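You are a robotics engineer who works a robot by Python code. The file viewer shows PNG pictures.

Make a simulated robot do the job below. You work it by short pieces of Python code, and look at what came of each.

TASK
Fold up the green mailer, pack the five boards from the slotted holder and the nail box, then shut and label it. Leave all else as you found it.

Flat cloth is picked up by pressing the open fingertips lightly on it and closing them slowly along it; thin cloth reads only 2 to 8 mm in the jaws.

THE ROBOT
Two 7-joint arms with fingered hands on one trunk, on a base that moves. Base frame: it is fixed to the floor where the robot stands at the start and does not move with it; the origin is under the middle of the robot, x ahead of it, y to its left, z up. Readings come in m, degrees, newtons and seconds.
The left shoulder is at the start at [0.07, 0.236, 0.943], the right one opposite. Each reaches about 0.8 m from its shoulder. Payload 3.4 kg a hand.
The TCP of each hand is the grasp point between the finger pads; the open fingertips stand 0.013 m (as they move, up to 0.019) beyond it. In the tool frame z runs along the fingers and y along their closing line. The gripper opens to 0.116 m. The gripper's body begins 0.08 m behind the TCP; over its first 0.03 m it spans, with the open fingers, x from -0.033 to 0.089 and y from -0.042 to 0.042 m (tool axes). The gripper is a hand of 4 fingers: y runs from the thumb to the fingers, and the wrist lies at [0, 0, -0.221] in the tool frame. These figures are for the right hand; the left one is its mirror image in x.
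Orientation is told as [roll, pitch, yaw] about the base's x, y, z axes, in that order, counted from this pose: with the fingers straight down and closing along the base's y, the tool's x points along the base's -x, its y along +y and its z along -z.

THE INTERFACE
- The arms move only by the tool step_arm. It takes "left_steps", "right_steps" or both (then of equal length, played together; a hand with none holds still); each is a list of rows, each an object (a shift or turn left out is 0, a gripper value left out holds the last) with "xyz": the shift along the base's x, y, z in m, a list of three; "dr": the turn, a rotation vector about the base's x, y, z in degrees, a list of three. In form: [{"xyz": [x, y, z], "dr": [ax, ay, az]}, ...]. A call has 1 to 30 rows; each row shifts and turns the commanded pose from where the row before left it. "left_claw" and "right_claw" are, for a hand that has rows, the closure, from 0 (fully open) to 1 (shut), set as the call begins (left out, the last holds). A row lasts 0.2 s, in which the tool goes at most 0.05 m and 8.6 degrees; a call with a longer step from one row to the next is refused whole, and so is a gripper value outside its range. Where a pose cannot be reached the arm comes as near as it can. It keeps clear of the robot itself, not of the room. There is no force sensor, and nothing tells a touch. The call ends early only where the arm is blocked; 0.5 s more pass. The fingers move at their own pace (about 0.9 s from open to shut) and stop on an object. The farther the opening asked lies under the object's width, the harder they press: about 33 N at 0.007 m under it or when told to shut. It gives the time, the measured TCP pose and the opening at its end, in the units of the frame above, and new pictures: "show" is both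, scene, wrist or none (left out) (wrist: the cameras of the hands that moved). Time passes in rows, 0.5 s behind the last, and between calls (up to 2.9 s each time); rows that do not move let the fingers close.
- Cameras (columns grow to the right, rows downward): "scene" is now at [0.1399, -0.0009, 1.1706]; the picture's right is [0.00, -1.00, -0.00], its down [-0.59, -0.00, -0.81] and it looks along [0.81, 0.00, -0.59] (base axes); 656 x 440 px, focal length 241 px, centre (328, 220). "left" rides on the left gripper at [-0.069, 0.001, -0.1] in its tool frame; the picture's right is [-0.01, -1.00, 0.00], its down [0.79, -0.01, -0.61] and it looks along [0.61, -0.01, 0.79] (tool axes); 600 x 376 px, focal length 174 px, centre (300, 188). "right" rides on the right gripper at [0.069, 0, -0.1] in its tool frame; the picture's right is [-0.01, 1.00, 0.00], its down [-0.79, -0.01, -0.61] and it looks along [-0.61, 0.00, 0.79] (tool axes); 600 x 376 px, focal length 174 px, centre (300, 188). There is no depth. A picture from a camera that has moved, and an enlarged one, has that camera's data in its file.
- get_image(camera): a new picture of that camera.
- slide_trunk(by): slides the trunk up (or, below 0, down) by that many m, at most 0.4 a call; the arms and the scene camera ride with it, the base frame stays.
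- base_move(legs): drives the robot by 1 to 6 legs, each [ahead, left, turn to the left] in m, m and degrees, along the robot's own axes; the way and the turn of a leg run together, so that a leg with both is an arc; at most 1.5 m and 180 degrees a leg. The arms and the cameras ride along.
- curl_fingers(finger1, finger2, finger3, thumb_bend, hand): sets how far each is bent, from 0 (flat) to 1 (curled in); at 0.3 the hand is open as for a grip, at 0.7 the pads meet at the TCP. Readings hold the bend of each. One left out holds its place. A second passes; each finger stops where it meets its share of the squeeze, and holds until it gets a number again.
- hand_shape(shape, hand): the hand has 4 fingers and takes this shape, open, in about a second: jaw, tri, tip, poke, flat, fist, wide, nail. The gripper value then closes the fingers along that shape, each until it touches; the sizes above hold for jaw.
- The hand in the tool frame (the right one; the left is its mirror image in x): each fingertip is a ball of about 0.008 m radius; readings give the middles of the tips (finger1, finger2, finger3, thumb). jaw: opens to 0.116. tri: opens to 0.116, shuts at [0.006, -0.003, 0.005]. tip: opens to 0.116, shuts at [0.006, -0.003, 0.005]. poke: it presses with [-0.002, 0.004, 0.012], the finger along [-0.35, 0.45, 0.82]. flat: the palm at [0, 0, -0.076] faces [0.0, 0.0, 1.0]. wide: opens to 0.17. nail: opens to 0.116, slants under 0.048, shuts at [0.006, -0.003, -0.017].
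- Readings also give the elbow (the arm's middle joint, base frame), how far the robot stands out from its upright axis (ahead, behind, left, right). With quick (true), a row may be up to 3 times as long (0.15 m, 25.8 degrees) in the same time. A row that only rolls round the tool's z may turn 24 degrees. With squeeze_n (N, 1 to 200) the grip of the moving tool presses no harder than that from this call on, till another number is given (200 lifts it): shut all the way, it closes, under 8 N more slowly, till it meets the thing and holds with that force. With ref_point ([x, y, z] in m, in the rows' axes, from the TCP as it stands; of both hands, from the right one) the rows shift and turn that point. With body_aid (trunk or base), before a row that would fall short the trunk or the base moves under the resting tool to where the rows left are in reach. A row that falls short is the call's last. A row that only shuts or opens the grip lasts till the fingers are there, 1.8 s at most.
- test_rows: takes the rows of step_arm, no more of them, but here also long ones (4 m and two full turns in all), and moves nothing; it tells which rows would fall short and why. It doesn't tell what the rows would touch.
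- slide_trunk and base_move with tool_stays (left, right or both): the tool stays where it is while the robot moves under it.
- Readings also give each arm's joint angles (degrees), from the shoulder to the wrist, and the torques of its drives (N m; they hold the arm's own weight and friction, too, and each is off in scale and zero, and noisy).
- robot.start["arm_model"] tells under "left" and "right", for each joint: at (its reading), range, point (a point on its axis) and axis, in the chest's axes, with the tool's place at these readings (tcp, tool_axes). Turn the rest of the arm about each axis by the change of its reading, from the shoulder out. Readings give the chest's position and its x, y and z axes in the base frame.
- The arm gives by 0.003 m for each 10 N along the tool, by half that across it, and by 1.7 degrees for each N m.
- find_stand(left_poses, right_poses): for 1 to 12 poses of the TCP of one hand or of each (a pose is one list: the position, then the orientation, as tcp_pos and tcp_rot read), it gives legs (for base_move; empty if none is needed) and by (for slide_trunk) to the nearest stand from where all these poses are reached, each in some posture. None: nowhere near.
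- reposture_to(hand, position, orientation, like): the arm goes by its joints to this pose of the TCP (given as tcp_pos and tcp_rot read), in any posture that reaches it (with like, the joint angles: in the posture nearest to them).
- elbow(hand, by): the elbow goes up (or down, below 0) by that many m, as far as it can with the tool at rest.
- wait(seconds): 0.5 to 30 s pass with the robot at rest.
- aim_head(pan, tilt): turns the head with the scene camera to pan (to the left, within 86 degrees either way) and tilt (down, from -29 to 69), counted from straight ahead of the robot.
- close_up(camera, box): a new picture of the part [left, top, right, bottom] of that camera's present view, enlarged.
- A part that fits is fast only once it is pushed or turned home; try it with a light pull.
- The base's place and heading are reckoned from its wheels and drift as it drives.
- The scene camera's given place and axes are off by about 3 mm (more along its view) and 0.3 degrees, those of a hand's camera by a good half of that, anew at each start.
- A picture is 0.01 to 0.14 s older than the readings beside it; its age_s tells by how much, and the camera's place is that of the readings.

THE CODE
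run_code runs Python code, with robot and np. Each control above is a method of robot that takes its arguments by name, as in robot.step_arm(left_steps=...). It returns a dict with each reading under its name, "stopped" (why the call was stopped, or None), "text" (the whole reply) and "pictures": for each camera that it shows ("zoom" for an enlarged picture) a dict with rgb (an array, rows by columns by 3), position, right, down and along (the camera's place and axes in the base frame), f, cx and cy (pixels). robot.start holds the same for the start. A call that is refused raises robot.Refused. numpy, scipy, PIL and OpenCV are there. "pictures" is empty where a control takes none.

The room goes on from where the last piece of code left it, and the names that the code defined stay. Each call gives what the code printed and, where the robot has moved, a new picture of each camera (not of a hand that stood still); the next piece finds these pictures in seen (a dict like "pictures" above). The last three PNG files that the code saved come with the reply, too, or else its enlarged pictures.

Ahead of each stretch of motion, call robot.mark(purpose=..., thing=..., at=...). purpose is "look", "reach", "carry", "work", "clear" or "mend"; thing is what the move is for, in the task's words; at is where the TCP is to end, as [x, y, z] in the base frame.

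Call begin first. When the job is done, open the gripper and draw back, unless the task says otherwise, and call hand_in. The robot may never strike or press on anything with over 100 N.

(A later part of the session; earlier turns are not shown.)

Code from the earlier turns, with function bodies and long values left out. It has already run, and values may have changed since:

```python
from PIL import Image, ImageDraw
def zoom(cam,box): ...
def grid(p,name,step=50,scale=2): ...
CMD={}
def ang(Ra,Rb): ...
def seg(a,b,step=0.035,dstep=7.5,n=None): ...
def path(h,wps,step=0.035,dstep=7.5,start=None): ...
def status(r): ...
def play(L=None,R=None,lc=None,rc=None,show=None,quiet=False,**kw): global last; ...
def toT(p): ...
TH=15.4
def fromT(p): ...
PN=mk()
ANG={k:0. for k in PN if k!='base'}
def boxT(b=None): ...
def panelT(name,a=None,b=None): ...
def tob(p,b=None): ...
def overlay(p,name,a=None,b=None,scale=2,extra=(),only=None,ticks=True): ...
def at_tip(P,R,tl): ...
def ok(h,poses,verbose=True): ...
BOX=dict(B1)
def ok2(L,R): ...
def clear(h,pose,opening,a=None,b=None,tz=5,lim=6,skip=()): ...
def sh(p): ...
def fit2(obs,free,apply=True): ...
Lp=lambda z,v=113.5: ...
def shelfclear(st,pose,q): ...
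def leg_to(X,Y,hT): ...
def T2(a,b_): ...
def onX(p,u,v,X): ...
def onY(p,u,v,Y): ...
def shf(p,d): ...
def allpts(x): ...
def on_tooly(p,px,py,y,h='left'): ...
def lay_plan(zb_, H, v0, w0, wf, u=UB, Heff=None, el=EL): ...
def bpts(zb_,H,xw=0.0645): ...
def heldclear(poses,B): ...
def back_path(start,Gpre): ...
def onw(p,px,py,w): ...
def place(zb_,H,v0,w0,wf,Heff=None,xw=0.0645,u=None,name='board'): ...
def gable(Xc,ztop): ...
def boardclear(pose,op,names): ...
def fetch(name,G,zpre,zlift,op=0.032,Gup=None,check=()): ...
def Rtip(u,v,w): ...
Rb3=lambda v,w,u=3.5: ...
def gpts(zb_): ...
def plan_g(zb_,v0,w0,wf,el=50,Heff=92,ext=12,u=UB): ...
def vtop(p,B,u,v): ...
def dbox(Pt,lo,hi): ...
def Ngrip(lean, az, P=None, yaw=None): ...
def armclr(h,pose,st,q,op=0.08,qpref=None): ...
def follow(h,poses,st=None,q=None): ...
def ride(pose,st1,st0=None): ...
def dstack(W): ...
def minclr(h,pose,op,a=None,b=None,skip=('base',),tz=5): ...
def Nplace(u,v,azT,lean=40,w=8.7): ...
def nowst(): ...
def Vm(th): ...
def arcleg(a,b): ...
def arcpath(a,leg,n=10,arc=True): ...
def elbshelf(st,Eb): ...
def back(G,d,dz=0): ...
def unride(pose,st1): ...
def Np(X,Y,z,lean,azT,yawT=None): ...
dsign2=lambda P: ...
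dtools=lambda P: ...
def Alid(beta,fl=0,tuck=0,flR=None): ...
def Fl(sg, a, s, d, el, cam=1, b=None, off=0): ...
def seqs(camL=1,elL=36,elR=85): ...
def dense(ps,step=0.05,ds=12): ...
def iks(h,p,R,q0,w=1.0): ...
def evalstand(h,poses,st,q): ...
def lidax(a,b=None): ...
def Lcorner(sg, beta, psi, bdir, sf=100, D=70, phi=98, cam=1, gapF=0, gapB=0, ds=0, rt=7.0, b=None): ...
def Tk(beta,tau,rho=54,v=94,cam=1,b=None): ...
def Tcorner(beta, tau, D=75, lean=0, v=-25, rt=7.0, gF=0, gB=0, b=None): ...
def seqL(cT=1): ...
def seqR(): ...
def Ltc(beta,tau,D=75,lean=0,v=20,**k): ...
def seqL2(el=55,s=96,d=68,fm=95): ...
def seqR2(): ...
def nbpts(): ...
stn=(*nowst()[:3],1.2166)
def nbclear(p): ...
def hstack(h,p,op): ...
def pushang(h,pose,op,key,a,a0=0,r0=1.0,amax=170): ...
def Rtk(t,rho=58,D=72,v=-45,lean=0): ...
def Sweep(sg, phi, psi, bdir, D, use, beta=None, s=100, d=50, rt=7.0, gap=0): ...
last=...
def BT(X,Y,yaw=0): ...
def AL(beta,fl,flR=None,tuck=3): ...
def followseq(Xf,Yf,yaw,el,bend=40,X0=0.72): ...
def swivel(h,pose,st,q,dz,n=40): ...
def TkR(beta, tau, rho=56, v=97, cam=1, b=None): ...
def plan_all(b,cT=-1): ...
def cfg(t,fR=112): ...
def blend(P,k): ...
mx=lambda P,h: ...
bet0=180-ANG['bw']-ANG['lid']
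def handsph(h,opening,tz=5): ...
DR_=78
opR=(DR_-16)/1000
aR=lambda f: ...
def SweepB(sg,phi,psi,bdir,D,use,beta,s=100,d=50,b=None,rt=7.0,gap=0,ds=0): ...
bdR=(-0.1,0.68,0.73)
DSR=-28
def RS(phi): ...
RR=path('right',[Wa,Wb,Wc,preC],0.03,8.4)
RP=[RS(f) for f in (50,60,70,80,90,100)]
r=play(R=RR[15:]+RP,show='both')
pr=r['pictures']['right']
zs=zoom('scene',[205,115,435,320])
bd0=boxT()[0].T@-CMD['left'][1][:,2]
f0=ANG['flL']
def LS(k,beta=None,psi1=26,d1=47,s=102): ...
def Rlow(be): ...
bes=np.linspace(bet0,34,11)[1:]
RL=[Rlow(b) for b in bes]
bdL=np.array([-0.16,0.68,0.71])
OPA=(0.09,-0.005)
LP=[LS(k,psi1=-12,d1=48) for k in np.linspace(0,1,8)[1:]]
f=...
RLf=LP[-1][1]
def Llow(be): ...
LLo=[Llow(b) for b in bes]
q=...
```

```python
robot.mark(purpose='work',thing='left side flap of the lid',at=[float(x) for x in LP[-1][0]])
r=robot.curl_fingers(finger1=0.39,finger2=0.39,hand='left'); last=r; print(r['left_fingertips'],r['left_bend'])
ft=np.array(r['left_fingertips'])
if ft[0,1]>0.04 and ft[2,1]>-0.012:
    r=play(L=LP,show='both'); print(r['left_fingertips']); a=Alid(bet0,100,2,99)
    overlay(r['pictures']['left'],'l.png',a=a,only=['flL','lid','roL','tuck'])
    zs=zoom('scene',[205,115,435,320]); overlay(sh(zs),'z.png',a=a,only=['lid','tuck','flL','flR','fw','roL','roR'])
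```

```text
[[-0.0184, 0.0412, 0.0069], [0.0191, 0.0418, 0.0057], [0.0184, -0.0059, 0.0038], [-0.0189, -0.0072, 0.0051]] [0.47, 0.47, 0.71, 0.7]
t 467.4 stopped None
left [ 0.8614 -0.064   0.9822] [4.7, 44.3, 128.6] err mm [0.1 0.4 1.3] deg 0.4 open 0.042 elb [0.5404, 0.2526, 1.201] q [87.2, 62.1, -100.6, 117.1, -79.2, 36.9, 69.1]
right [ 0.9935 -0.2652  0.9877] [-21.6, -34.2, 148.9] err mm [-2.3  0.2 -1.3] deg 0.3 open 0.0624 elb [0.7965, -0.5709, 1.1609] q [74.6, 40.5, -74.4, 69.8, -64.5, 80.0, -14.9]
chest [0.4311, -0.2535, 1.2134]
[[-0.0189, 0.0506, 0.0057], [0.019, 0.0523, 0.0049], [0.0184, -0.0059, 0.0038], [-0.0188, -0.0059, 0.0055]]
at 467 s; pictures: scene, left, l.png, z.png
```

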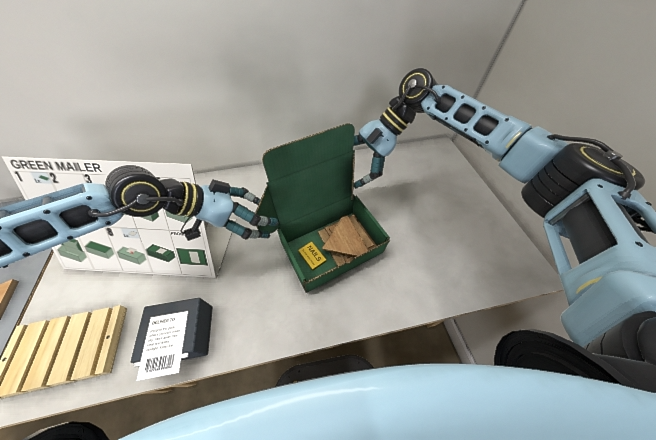

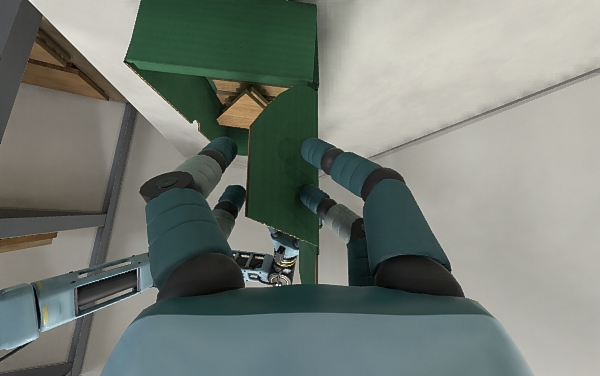

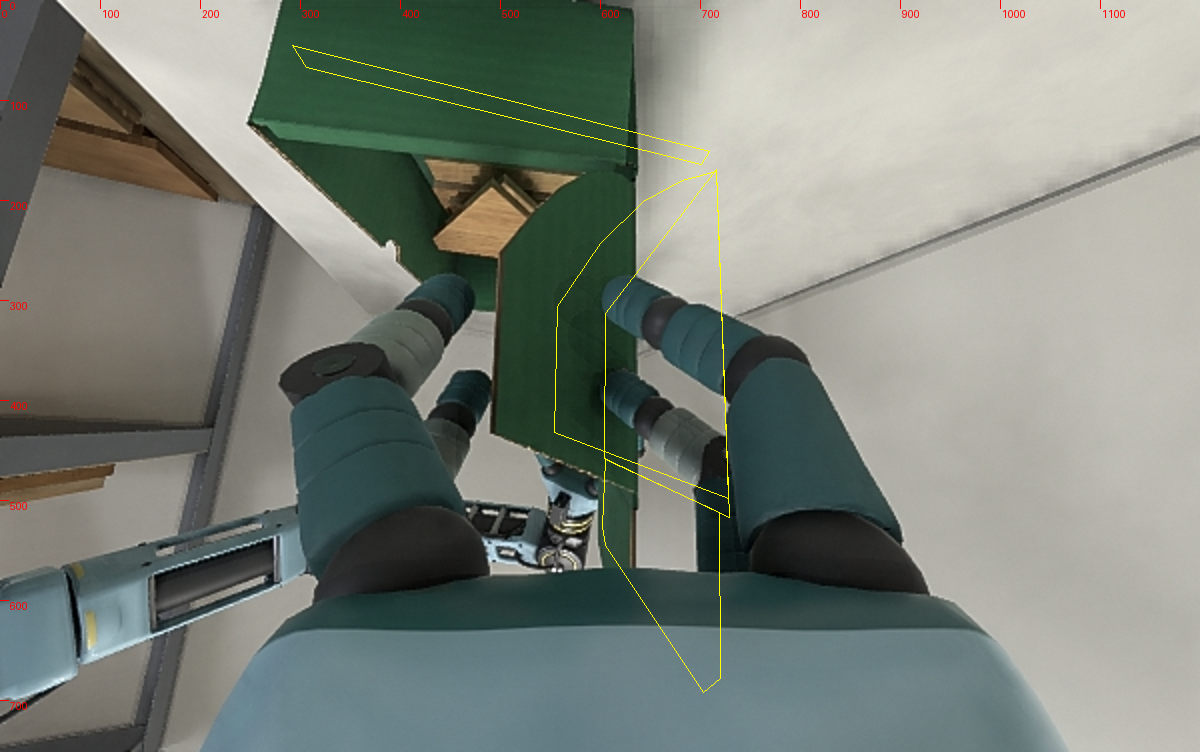

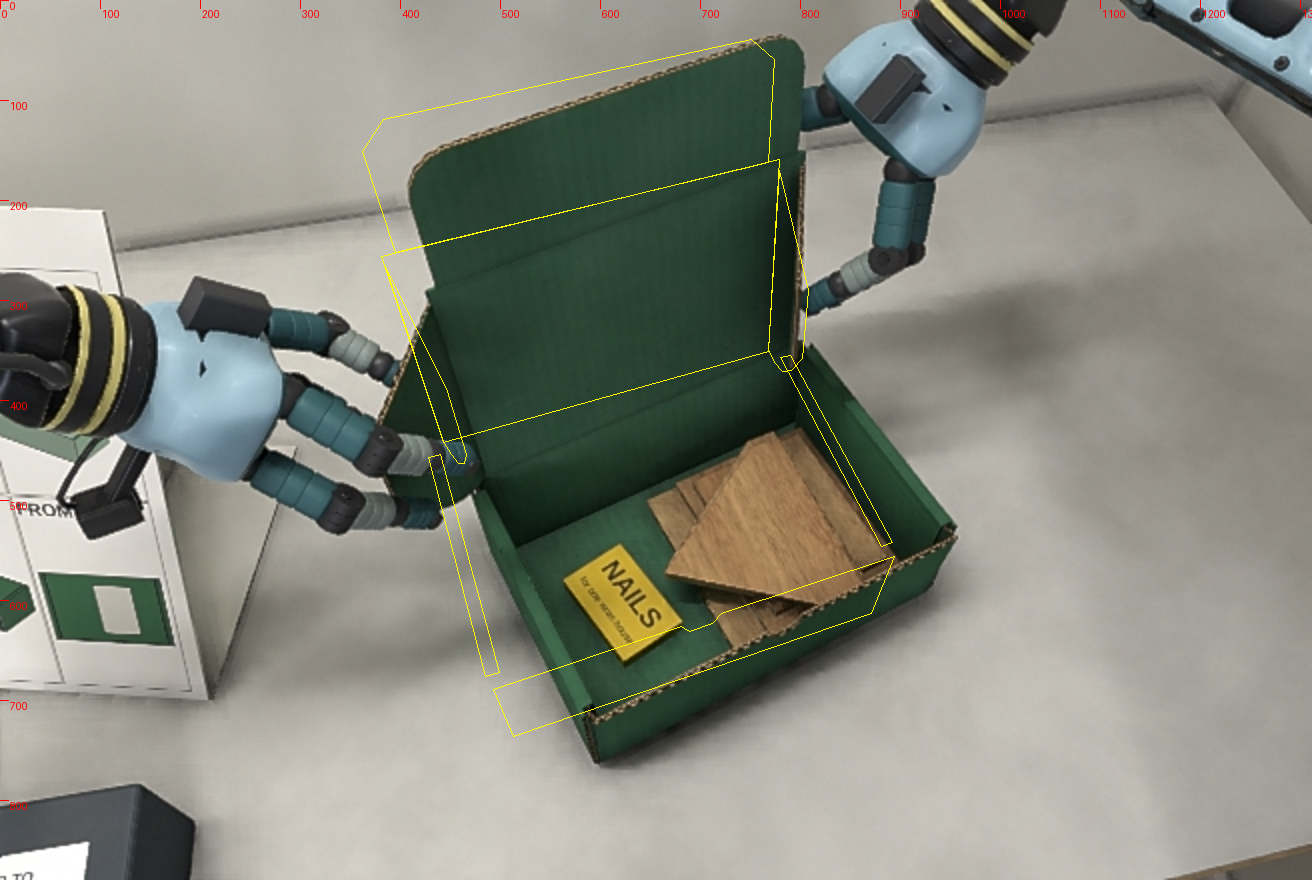

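```python
zq=sh(zs); pl=seen['left']; pr=robot.get_image(camera='right')['pictures']['right']
BOX['yaw']+=11; s_=fromT([-0.015,-0.03,0]); BOX['x']+=s_[0]; BOX['y']+=s_[1]; ANG['flR']=118; ANG['flL']=50
obs=[(zq,'fw',-161.5,119.5,596,720),(zq,'fw',-161.5,-119.5,956,533),(zq,'fw',-80,119.5,598,762,-3),(zq,'lid',315,110,429,291),(zq,'lid',315,-110,803,154),(zq,'tuck',392,90,429,160),(zq,'tuck',392,-90,783,39),(zq,'base',78.5,113,517,548),(zq,'flL',282,181,378,425),
(pl,'flL',282,181,492,433),(pl,'flL',229,181,498,254),(pl,'flL',308,110,636,492),(pl,'fw',-161.5,119.5,250,124)]
a,b,_=fit2(obs,['x','y','yaw','lid','tuck','flL'])
bet0=180-ANG['bw']-ANG['lid']; print(toT([BOX['x'],BOX['y'],0]),BOX['yaw']-TH,bet0)
overlay(pr,'r.png',only=['flR','lid','roR','tuck']); overlay(pl,'l.png',only=['flL','lid','roL','tuck']); overlay(zq,'z.png',only=['lid','tuck','flL','flR','fw','roL','roR'])
for h,k in (('left','flL'),('right','flR'),('right','lid')):
    Rw,tw=panelT(k); print(h,k,[np.round(Rw.T@(np.array(last[h+'_tcp_pos'])+CMD[h][1]@np.array(t)-tw)*1000-[162,0,0]).tolist() for t in last[h+'_fingertips']])
```

```text
{'x': 0.8754, 'y': -0.2285, 'yaw': 31.7, 'lid': -0.1, 'tuck': 4.7, 'flL': 44.4} res [2.4 0.7 4.7 0.8 0.6 3.4 0.5 8.4 7.8 1.8 2.  1.8 1.5]
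[ 0.7833 -0.4528  0.    ] 16.260052264658896 94.22624147606179
left flL [[77.0, 190.0, 19.0], [105.0, 171.0, 38.0], [106.0, 134.0, -7.0], [78.0, 153.0, -24.0]]
right flR [[73.0, -143.0, -22.0], [93.0, -169.0, -5.0], [122.0, -117.0, 45.0], [103.0, -89.0, 28.0]]
right lid [[73.0, -114.0, 39.0], [93.0, -86.0, 55.0], [122.0, -67.0, -15.0], [103.0, -95.0, -31.0]]
at 467 s; pictures: r.png, l.png, z.png
```

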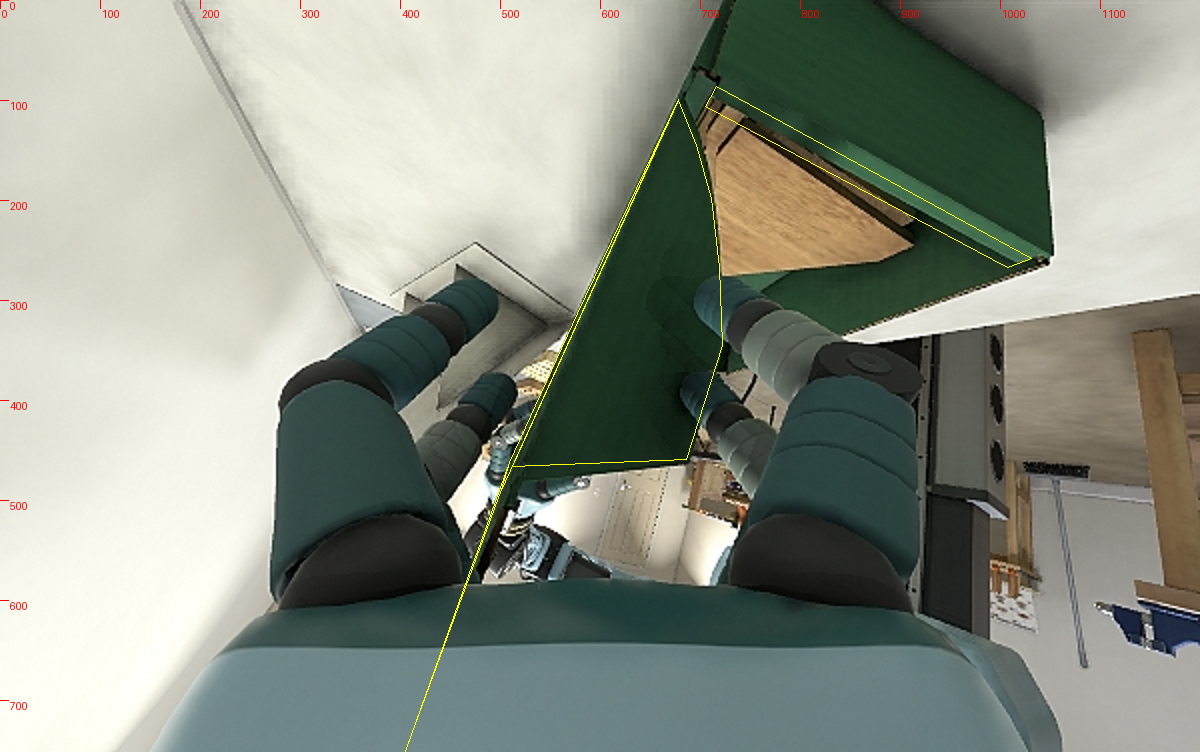

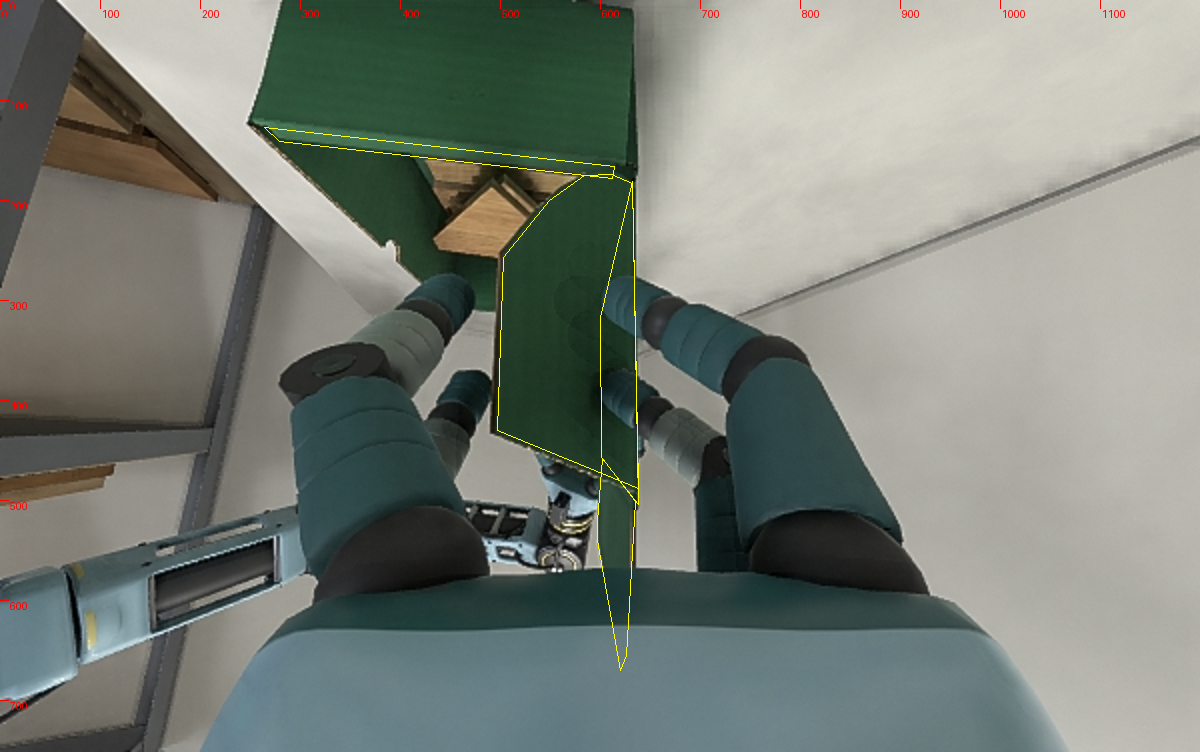

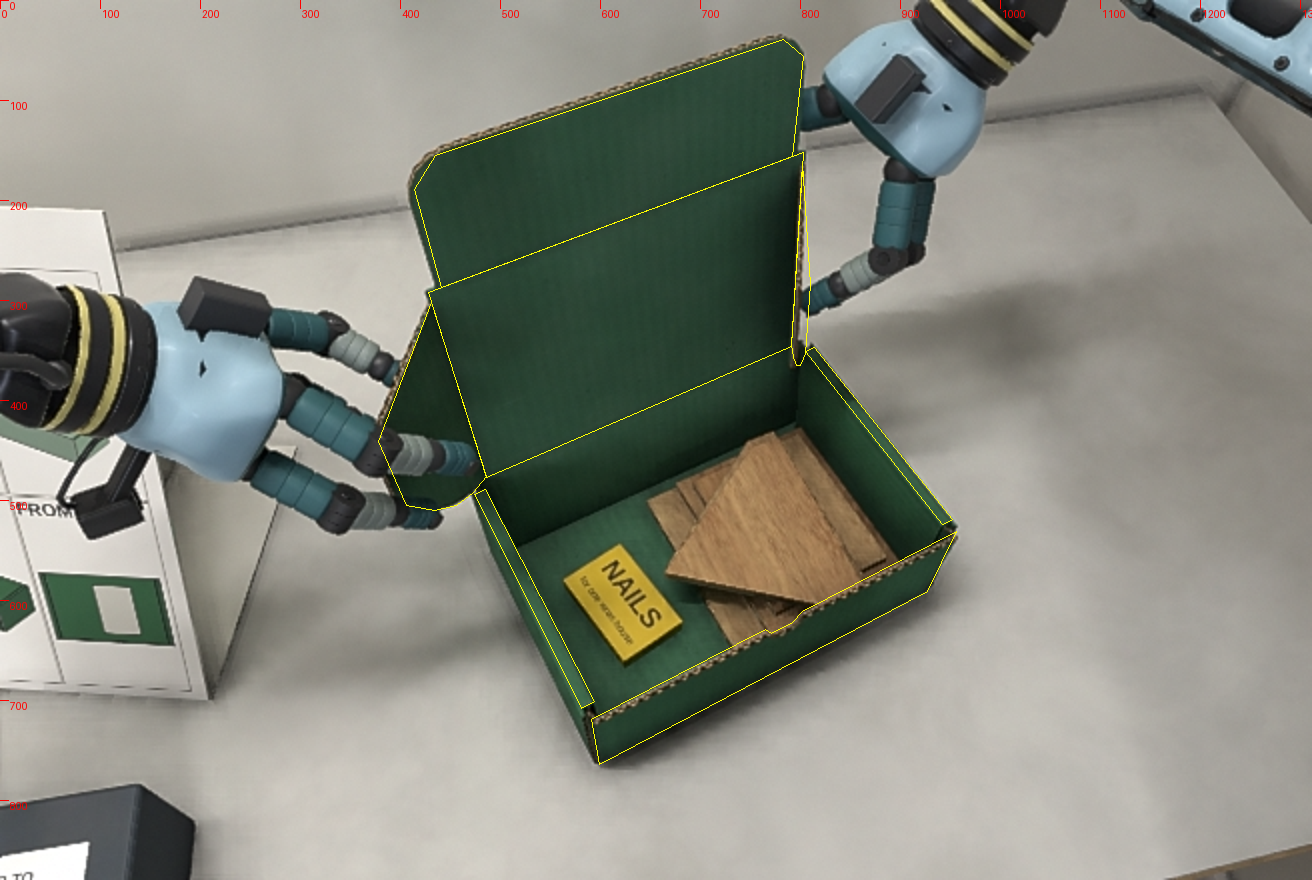

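```python
ANG['flR']=122; ANG['tuck']=2
def Notch(phi,beta=None,s=97,out=0,psi=0,bd=(-0.05,0.72,0.69),db=63,rt=6,b=None):
    # closed left hand; the leading back tip on the flap's outer face near its free edge, the front tip hooks the edge
    P=SweepB(1,phi,psi,bd,15,'back',bet0 if beta is None else beta,s=s,d=db,rt=rt,b=b); R,h0=lidax(Alid(bet0 if beta is None else beta),b)
    return (P[0]+R[:,1]*out/1000,P[1])
def hookd(phi,psi):
    # back tip's d at which the front ball (r 6, 15 mm ahead) just touches the edge
    g=np.radians(phi+psi); h=6-15*np.cos(g); hh=max(h,0) if h>-3 else h+3
    return 71+np.sqrt(max(36-hh*hh,0))-15*np.sin(g)
print([(f,round(hookd(f,ps),1)) for f,ps in ((28,25),(40,15),(55,0),(70,-8),(85,-10),(100,-10))])
q=last['left_joint angles']
for f,ps in ((28,25),(40,15),(55,2),(70,-6),(85,-10),(100,-10)):
    P=Notch(f,psi=ps,db=min(hookd(f,ps),63),bd=(-0.05,0.72,0.69)); q,e,c,dd,E,Wr=armclr('left',P,stn,q,op=0.0)
    print(f,np.round(tob(P[0])),clear('left',P,0.0,Alid(bet0,f,2,100),lim=6),c[0],np.round(q),round(ang(P[1],CMD['left'][1])))
```

```text
[(28, np.float64(65.0)), (40, np.float64(64.7)), (55, np.float64(64.7)), (70, np.float64(63.8)), (85, np.float64(62.1)), (100, np.float64(56.0))]
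28 [ 71. 189. 171.] flL:f2tip-4,f2mid+2,f3tip-2,f3mid+4 0.023 [ 82.  58. -94. 100. -54.  61.  23.] 28
40 [ 56. 182. 172.] flL:f2tip-3,f2mid+2,f3tip-2,f3mid+4 0.045 [ 82.  64. -96. 110. -59.  50.  35.] 18
55 [ 39. 170. 172.] flL:f2tip-3,f2mid+3,f3tip-2,f3mid+4 0.072 [  84.   68. -101.  122.  -74.   36.   58.] 6
70 [ 27. 156. 173.] flL:f2tip-2,f2mid+3,f3tip-2,f3mid+4 0.092 [  87.   67. -105.  129.  -94.   31.   85.] 3
85 [ 21. 140. 173.] flL:f2tip-2,f2mid+4,f3tip-2,f3mid+3 0.107 [  88.   63. -106.  131. -107.   31.  102.] 7
100 [ 26. 124. 173.] flL:f2tip-2,f2mid+3,f3tip-2,f3mid+2 0.112 [  87.   60. -105.  128. -108.   32.  105.] 7
at 467 s; pictures: none, as the robot has not moved
```

```python
bdN=(-0.18,0.70,0.69)
def NotchA(phi,psi,db,s=99,beta=None,b=None,rt=6,ds=-2):
    P=SweepB(1,phi,psi,bdN,15,'back',bet0 if beta is None else beta,s=s,d=db,rt=rt,b=b,ds=ds); return P
def backtip(P,y=-0.0075): return P[0]+P[1]@np.array([0.019,y,0.005])
N1=NotchA(37,-5,32,s=103); N2=NotchA(35,12,63)
L=path('left',[N1+(0.006,),N2+(0.012,)])
Rn=SweepB(-1,104,24,bdR,DR_,'front',bet0,s=95,d=55.5,ds=DSR); Rr=seg(CMD['right'],Rn,n=3)
q=last['left_joint angles']
for p in L:
    q,e,c,dd,E,Wr=armclr('left',p,stn,q,op=OPA); print(np.round(tob(p[0])),clear('left',p,OPA,Alid(bet0,35,2,104),lim=5),c[0],np.round(q[3:]))
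print(np.round((Rn[0]-CMD['right'][0])*1000),ang(Rn[1],CMD['right'][1]),clear('right',Rn,opR,Alid(bet0,35,2,104),lim=5))
if ok2(L,Rr):
    robot.mark(purpose='mend',thing='left side flap of the lid',at=[float(x) for x in N2[0]])
    r=play(L=L,R=Rr,show='both'); pl=r['pictures']['left']; pr=r['pictures']['right']; a=Alid(bet0,35,2,104)
    overlay(pl,'l.png',a=a,only=['flL','lid','roL','tuck']); overlay(pr,'r.png',a=a,only=['flR','lid','roR','tuck'])
    zs=zoom('scene',[205,115,435,320]); overlay(sh(zs),'z.png',a=a,only=['lid','tuck','flL','flR','fw','roL','roR'])
```

```text
[ 74. 152. 176.] flL:f3tip-7,f3mid-2 0.059 [120. -86.  34.  73.]
[ 73. 157. 175.] flL:f3tip-5,f3mid+0 0.059 [123. -94.  32.  78.]
[ 69. 166. 174.] flL:f3tip-4,f3mid+1 0.056 [121. -83.  34.  64.]
[ 65. 176. 174.] flL:f3tip-4,f3mid+1 0.053 [119. -75.  38.  52.]
[ 61. 185. 173.] flL:f3tip-3,f3mid+2 0.05 [117. -70.  43.  42.]
[  4. -12.   0.] 8.722656494058157 lid:f3tip-1,f3mid+0 tuck:f3mid+4,f3prox+2 flR:f2tip-1,f2mid+4
t 469.0 stopped None
left [ 0.8309 -0.0393  0.978 ] [-4.9, 42.4, 106.3] err mm [ 0.5 -0.6  1.1] deg 0.2 open 0.042 elb [0.5139, 0.256, 1.2052] q [88.1, 67.5, -101.7, 117.4, -68.4, 43.0, 41.0]
right [ 0.9988 -0.2794  0.9882] [-21.0, -34.2, 157.4] err mm [-1.2 -1.5 -1. ] deg 0.2 open 0.062 elb [0.8101, -0.546, 1.1685] q [76.7, 35.5, -75.4, 58.8, -63.3, 88.8, -26.4]
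chest [0.4304, -0.2542, 1.2161]
at 469 s; pictures: scene, right, left, l.png, r.png, z.png
```

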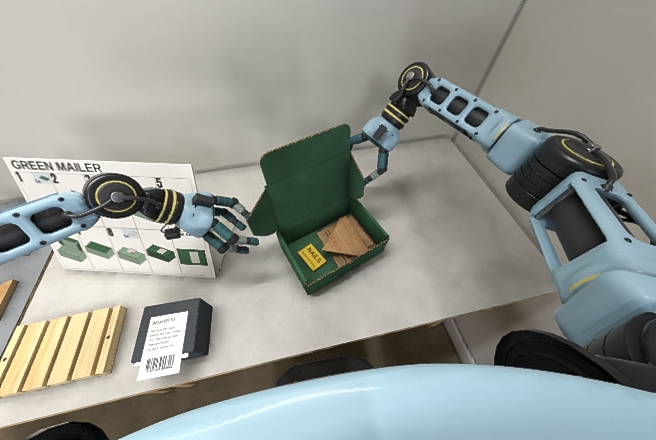

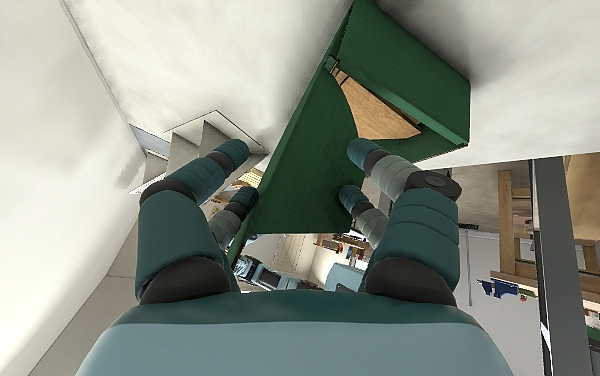

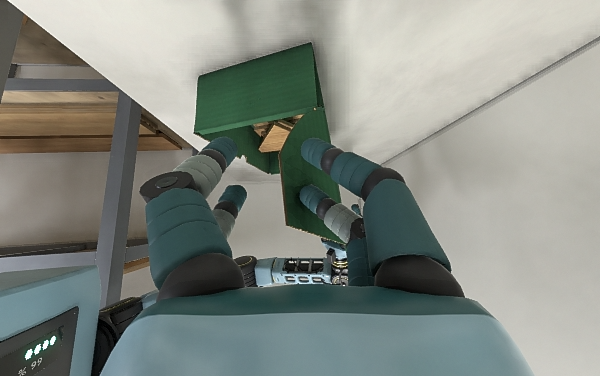

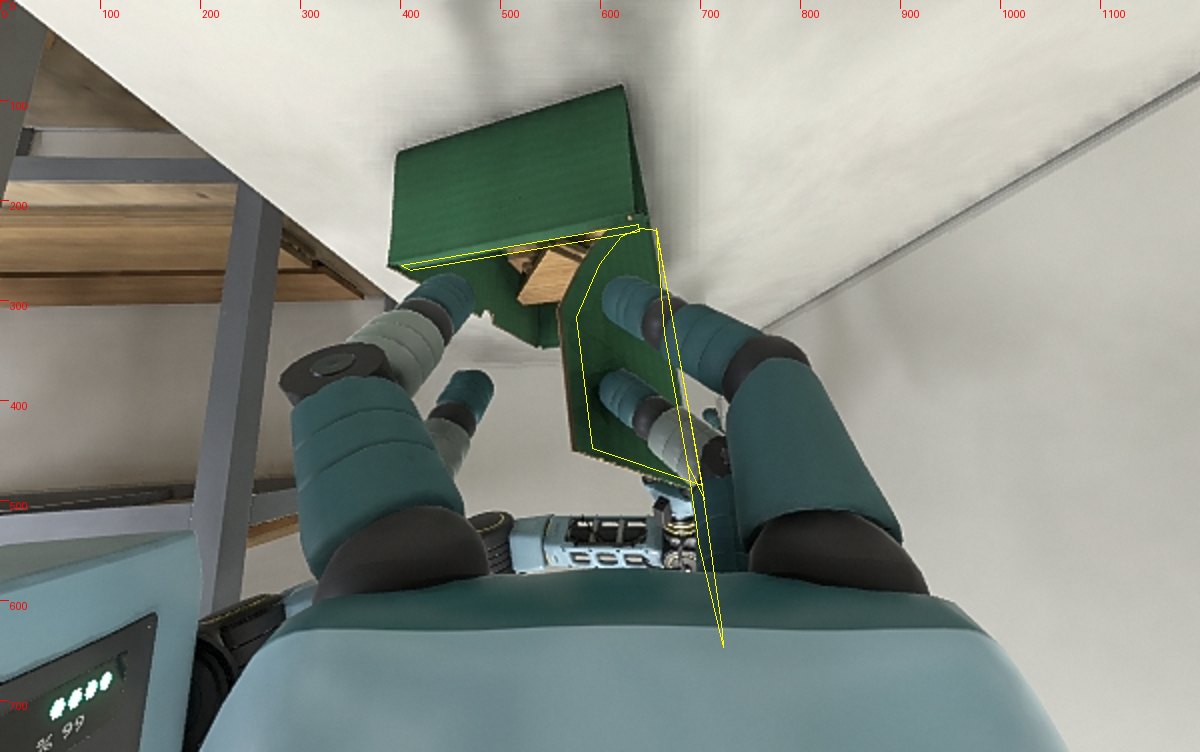

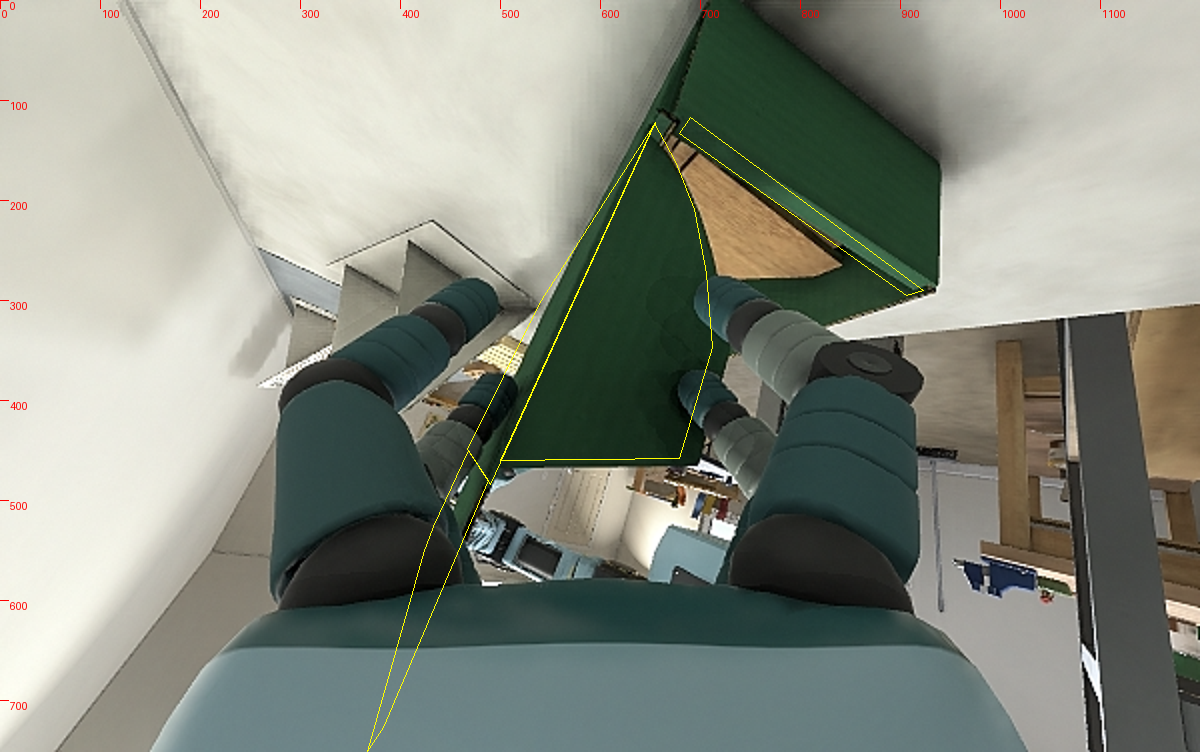

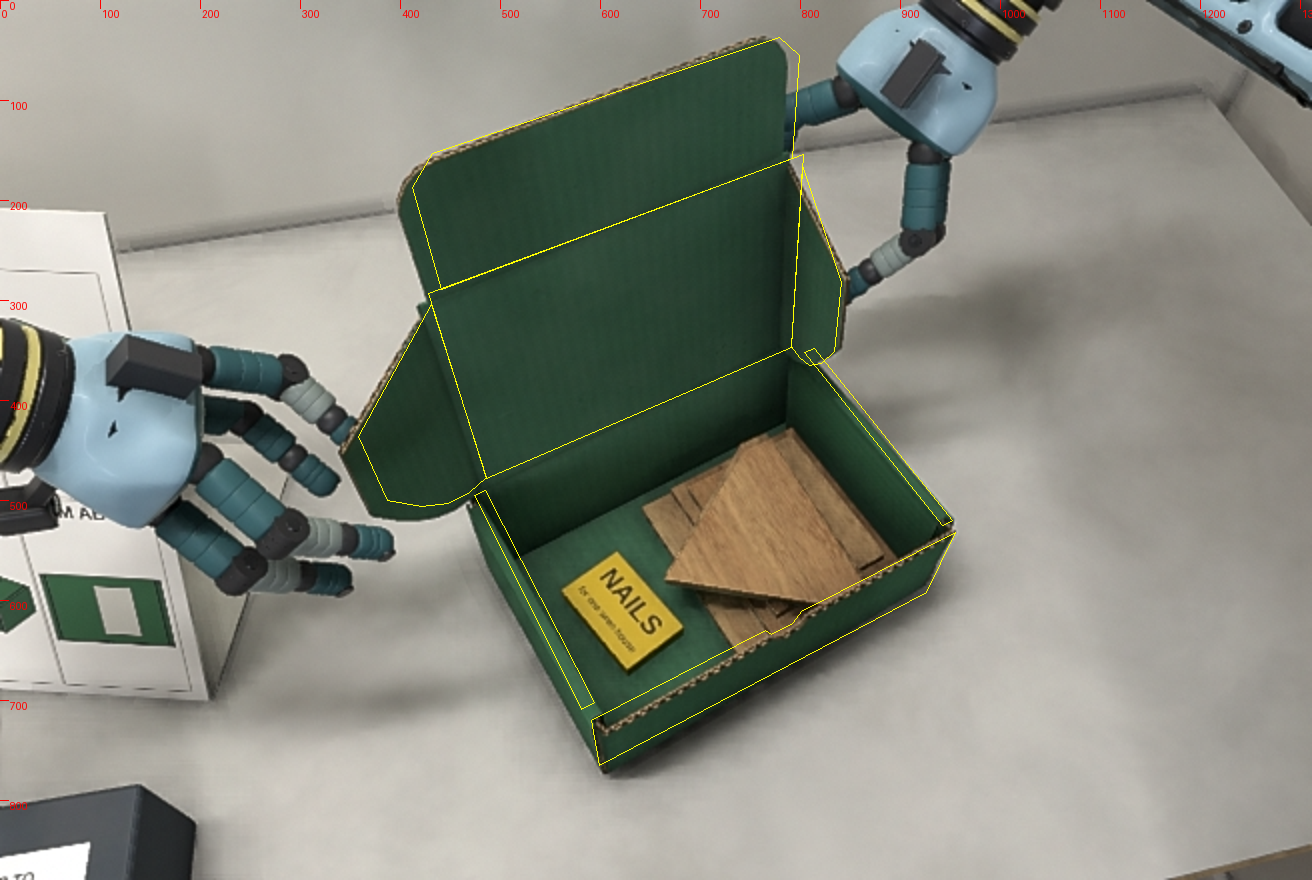

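```python
zq=sh(zs); ANG['flL']=36; ANG['flR']=100
zl=zoom('left',[230,130,370,250]); grid(zl,'l.png')
obs=[(zq,'fw',-161.5,119.5,604,731),(zq,'fw',-161.5,-119.5,953,531),(zq,'fw',-80,119.5,605,772,-3),(zq,'lid',315,110,419,304),(zq,'lid',162,110,480,493),(zq,'lid',162,-110,786,352),(zq,'tuck',392,90,418,168),(zq,'tuck',392,-90,768,41),(zq,'base',78.5,113,522,555),(zq,'flL',282,181,343,453),(zq,'flL',229,181,371,515),(zq,'flR',282,-181,846,279),
(pl,'flL',282,181,572,450),(pl,'flL',229,181,560,317),(pl,'fw',-161.5,119.5,390,266),(pr,'flR',282,-181,695,464),(pr,'fw',-161.5,-119.5,934,290),(pr,'flR',308,-110,507,466)]
a,b,_=fit2(obs,['x','y','yaw','lid','tuck','flL','flR'])
bet0=180-ANG['bw']-ANG['lid']; print(toT([BOX['x'],BOX['y'],0]),BOX['yaw']-TH,bet0)
def rel(h,k):
    Rw,tw=panelT(k); return [np.round(Rw.T@(np.array(last[h+'_tcp_pos'])+CMD[h][1]@np.array(t)-tw)*1000-[162,0,0]).tolist() for t in last[h+'_fingertips']]
print(rel('left','flL'),rel('right','flR'),rel('right','lid'),sep='\n')
```

```text
{'x': 0.8716, 'y': -0.2277, 'yaw': 33.6, 'lid': 0.4, 'tuck': 0.2, 'flL': 29.9, 'flR': 97.2} res [ 3.5  0.8  4.6  2.9  1.9  2.3  3.   0.  14.8  1.9  2.8  3.5  1.2  2.4
  2.1  2.3  3.3  2.9]
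[ 0.7798 -0.451   0.    ] 18.242656938951598 93.6743276190117
[[68.0, 222.0, 11.0], [94.0, 205.0, 34.0], [101.0, 166.0, -7.0], [76.0, 183.0, -29.0]]
[[74.0, -147.0, -32.0], [95.0, -167.0, -8.0], [122.0, -104.0, 27.0], [102.0, -82.0, 3.0]]
[[74.0, -138.0, 40.0], [95.0, -110.0, 58.0], [122.0, -84.0, -10.0], [102.0, -110.0, -28.0]]
at 469 s; pictures: l.png
```

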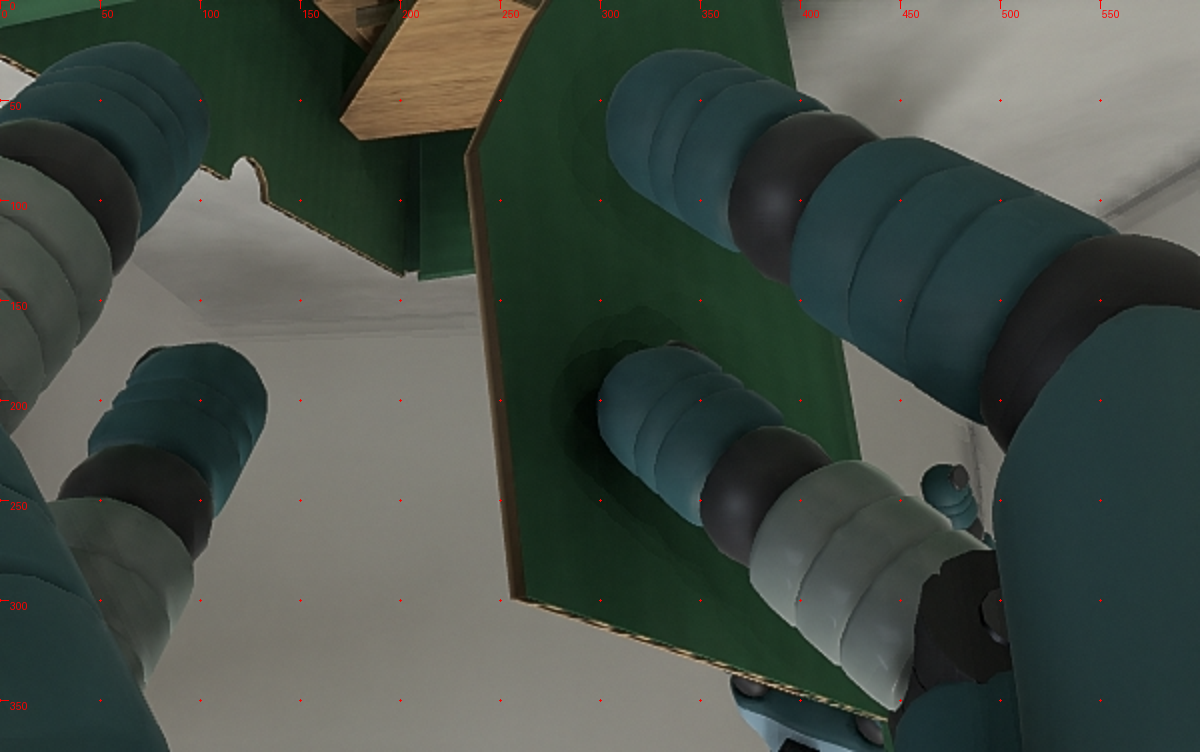

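```python
bdN=(-0.12,0.71,0.69)
N3=NotchA(29.5,14,65.5,s=99)
print(np.round((N3[0]-CMD['left'][0])*1000,1),ang(N3[1],CMD['left'][1]),armclr('left',N3,stn,last['left_joint angles'],op=0.0)[2])
L=seg(CMD['left'],N3,n=1)*3
if ang(N3[1],CMD['left'][1])<8.5 and ok('left',L):
    r=play(L=L,lc=1.0,show='wrist'); print(r['left_fingertips']); zl=zoom('left',[230,130,370,250]); grid(zl,'l.png')
```

```text
[-9.6  5.3 -0.7] 0.7820427295648792 [0.049 0.474]
t 470.1 stopped None
left [ 0.8205 -0.0342  0.9762] [-5.4, 42.6, 105.9] err mm [-0.3 -0.8  0.1] deg 0.3 open 0.0149 elb [0.5024, 0.2602, 1.2023] q [87.9, 70.0, -101.7, 119.4, -68.8, 42.9, 40.3]
right [ 0.9986 -0.2799  0.9885] [-21.0, -34.3, 157.4] err mm [-1.4 -2.  -0.7] deg 0.2 open 0.062 elb [0.8101, -0.546, 1.1685] q [76.7, 35.5, -75.4, 58.9, -63.3, 88.8, -26.4]
chest [0.4302, -0.2542, 1.2161]
[[-0.0184, 0.04, 0.0045], [0.019, 0.038, 0.0044], [0.0191, -0.0043, 0.0042], [-0.0185, -0.0041, 0.005]]
at 470 s; pictures: scene, left, l.png
```

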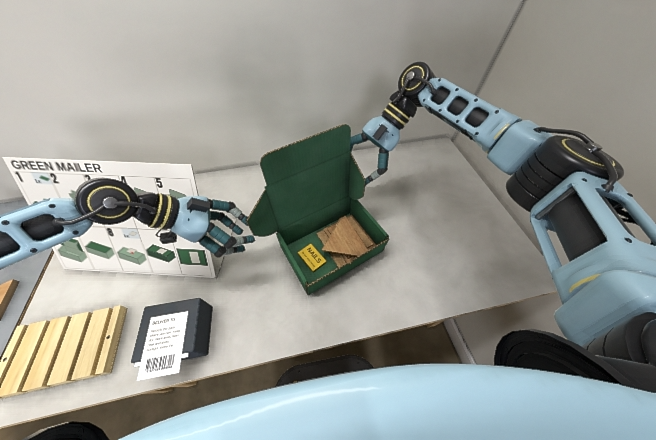

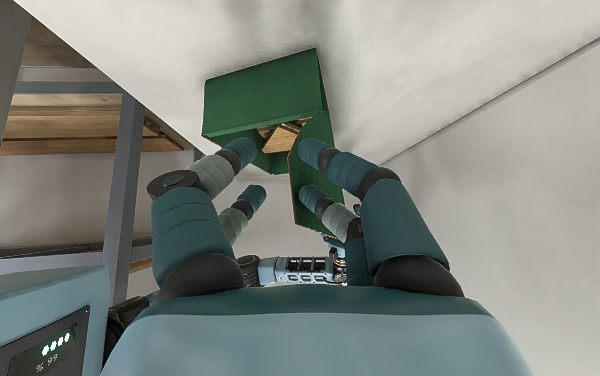

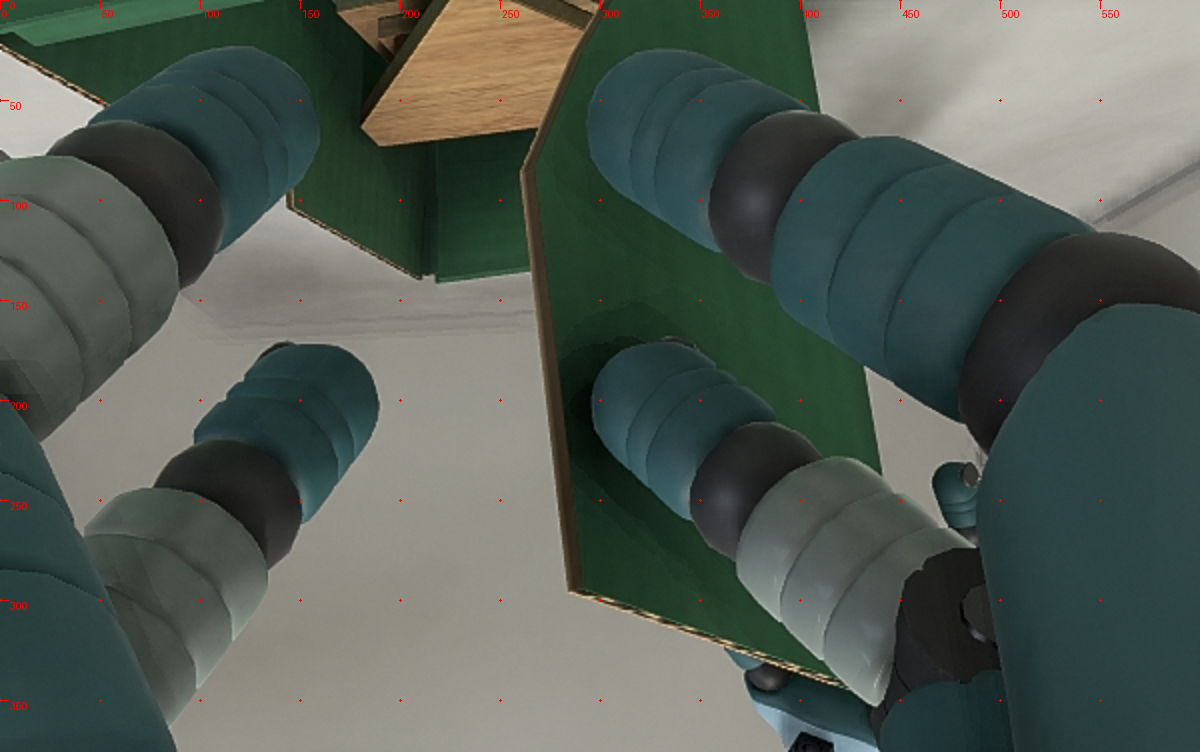

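```python
print(last['text'][:2500])
zs=zoom('scene',[205,115,435,320]); overlay(sh(zs),'a.png',only=['lid','flapL','flapR','tuck'] if 'flapL' in PN else None,scale=2)
print(list(PN))
pl=robot.get_image(camera='left'); print(pl['text'][:2000])
pl=pl['pictures']['left']; Image.fromarray(pl['rgb']).resize((1200,752),Image.BICUBIC).save('b.png')
```

```text
time: 470.1
left_tcp_pos: [0.8205, -0.0342, 0.9762]
left_tcp_rot: [-5.4, 42.6, 105.9]
left_opening: 0.0149
left_shape: jaw
left_bend: [0.48, 0.49, 0.71, 0.7]
left_fingertips: [[-0.0184, 0.04, 0.0045], [0.019, 0.038, 0.0044], [0.0191, -0.0043, 0.0042], [-0.0185, -0.0041, 0.005]]
left_joint angles: [87.9, 70.0, -101.7, 119.4, -68.8, 42.9, 40.3]
left_joint torques: [10.04, -0.29, 5.89, 1.26, 0.23, -0.29, -0.11]
left_elbow: [0.5024, 0.2602, 1.2023]
right_tcp_pos: [0.9986, -0.2799, 0.9885]
right_tcp_rot: [-21.0, -34.3, 157.4]
right_opening: 0.062
right_shape: jaw
right_bend: [0.49, 0.48, 0.49, 0.48]
right_fingertips: [[0.0189, 0.04, 0.0047], [-0.0188, 0.0387, 0.0051], [-0.0189, -0.0389, 0.0049], [0.0189, -0.0391, 0.0041]]
right_joint angles: [76.7, 35.5, -75.4, 58.9, -63.3, 88.8, -26.4]
right_joint torques: [14.27, -0.46, 5.47, 1.19, 0.65, 0.02, -0.02]
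right_elbow: [0.8101, -0.546, 1.1685]
left joints allow a turn about the tool's z of: [210.0, -150.0]
trunk travel left (down, up): [-0.72, 0.22]
robot x, y, heading: [0.4303, -0.2496, 13.0]
stands out: [0.65, 0.263, 0.551, 0.44]
chest position: [0.4302, -0.2542, 1.2161]
chest axes: [[0.9746, 0.224, -0.0031], [-0.224, 0.9746, -0.0002], [0.0029, 0.0008, 1.0]]
head pan, tilt: [-10.0, 55.0]
['base', 'fw', 'bw', 'lid', 'tuck', 'feL', 'beL', 'owL', 'roL', 'iwL', 'flL', 'feR', 'beR', 'owR', 'roR', 'iwR', 'flR']
taken
at 471 s; pictures: a.png, b.png
```

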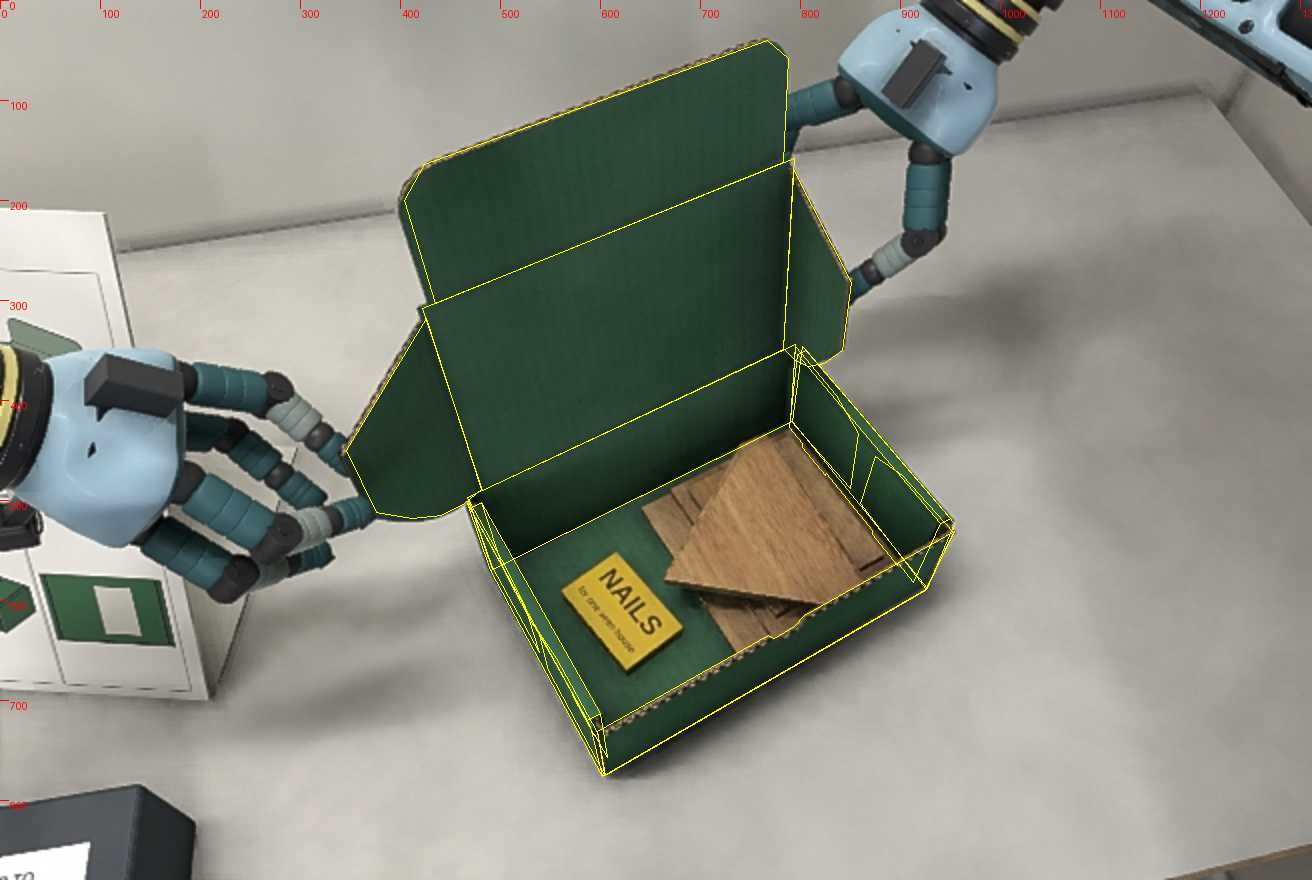

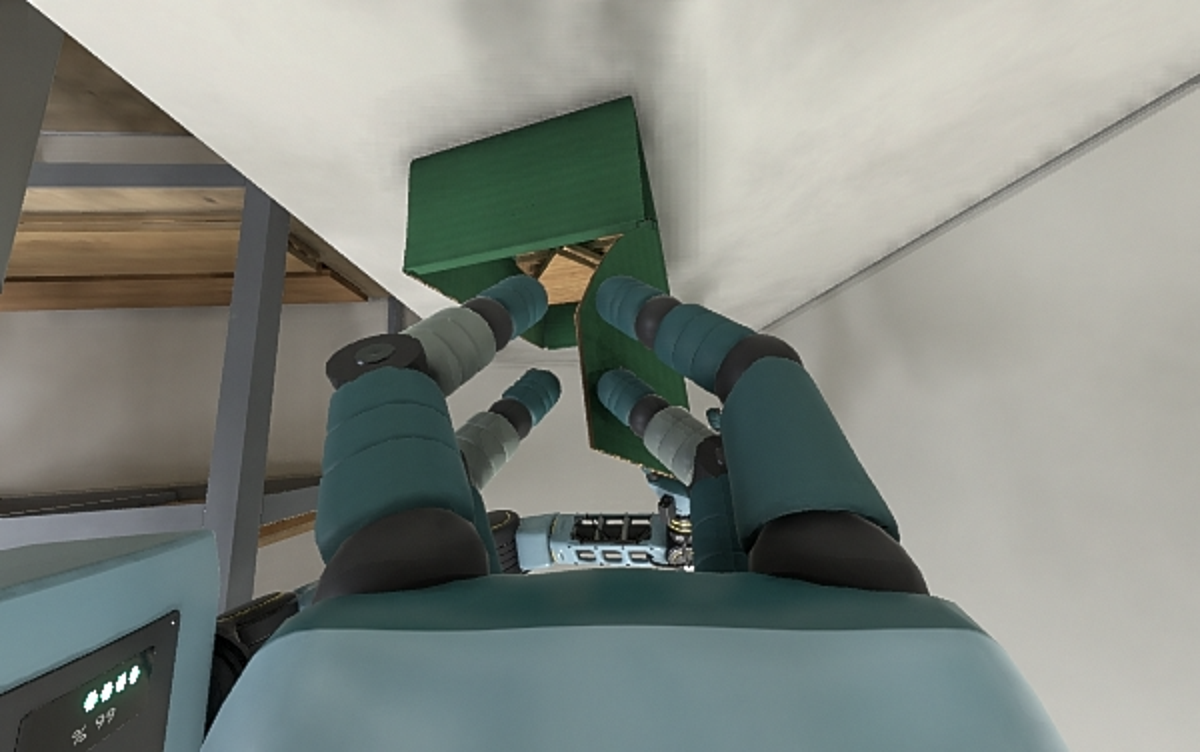

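```python
r=robot.wait(seconds=0.8); status(r); print(r['left_fingertips'],r['left_bend'])
zs=zoom('scene',[205,115,435,320]); overlay(sh(zs),'a.png',only=['lid','flL','flR','tuck','fw','base'],scale=2)
zl=zoom('left',[200,100,400,250]); overlay(zl,'b.png',only=['flL'],scale=2)
```

```text
t 471.9 stopped None
left [ 0.8203 -0.0342  0.9763] [-5.4, 42.6, 105.9] err mm [-0.5 -0.8  0.2] deg 0.3 open 0.0001 elb [0.5024, 0.2602, 1.2023] q [87.9, 70.0, -101.7, 119.4, -68.8, 43.0, 40.3]
right [ 0.9984 -0.2799  0.9885] [-21.0, -34.3, 157.4] err mm [-1.6 -2.  -0.7] deg 0.2 open 0.0619 elb [0.8101, -0.546, 1.1685] q [76.7, 35.5, -75.4, 58.9, -63.3, 88.9, -26.4]
chest [0.43, -0.2542, 1.2161]
[[-0.0187, 0.013, 0.0042], [0.0194, 0.0152, 0.0052], [0.019, -0.0046, 0.0046], [-0.0185, -0.0041, 0.005]] [0.66, 0.65, 0.71, 0.7]
at 472 s; pictures: scene, left, a.png, b.png
```

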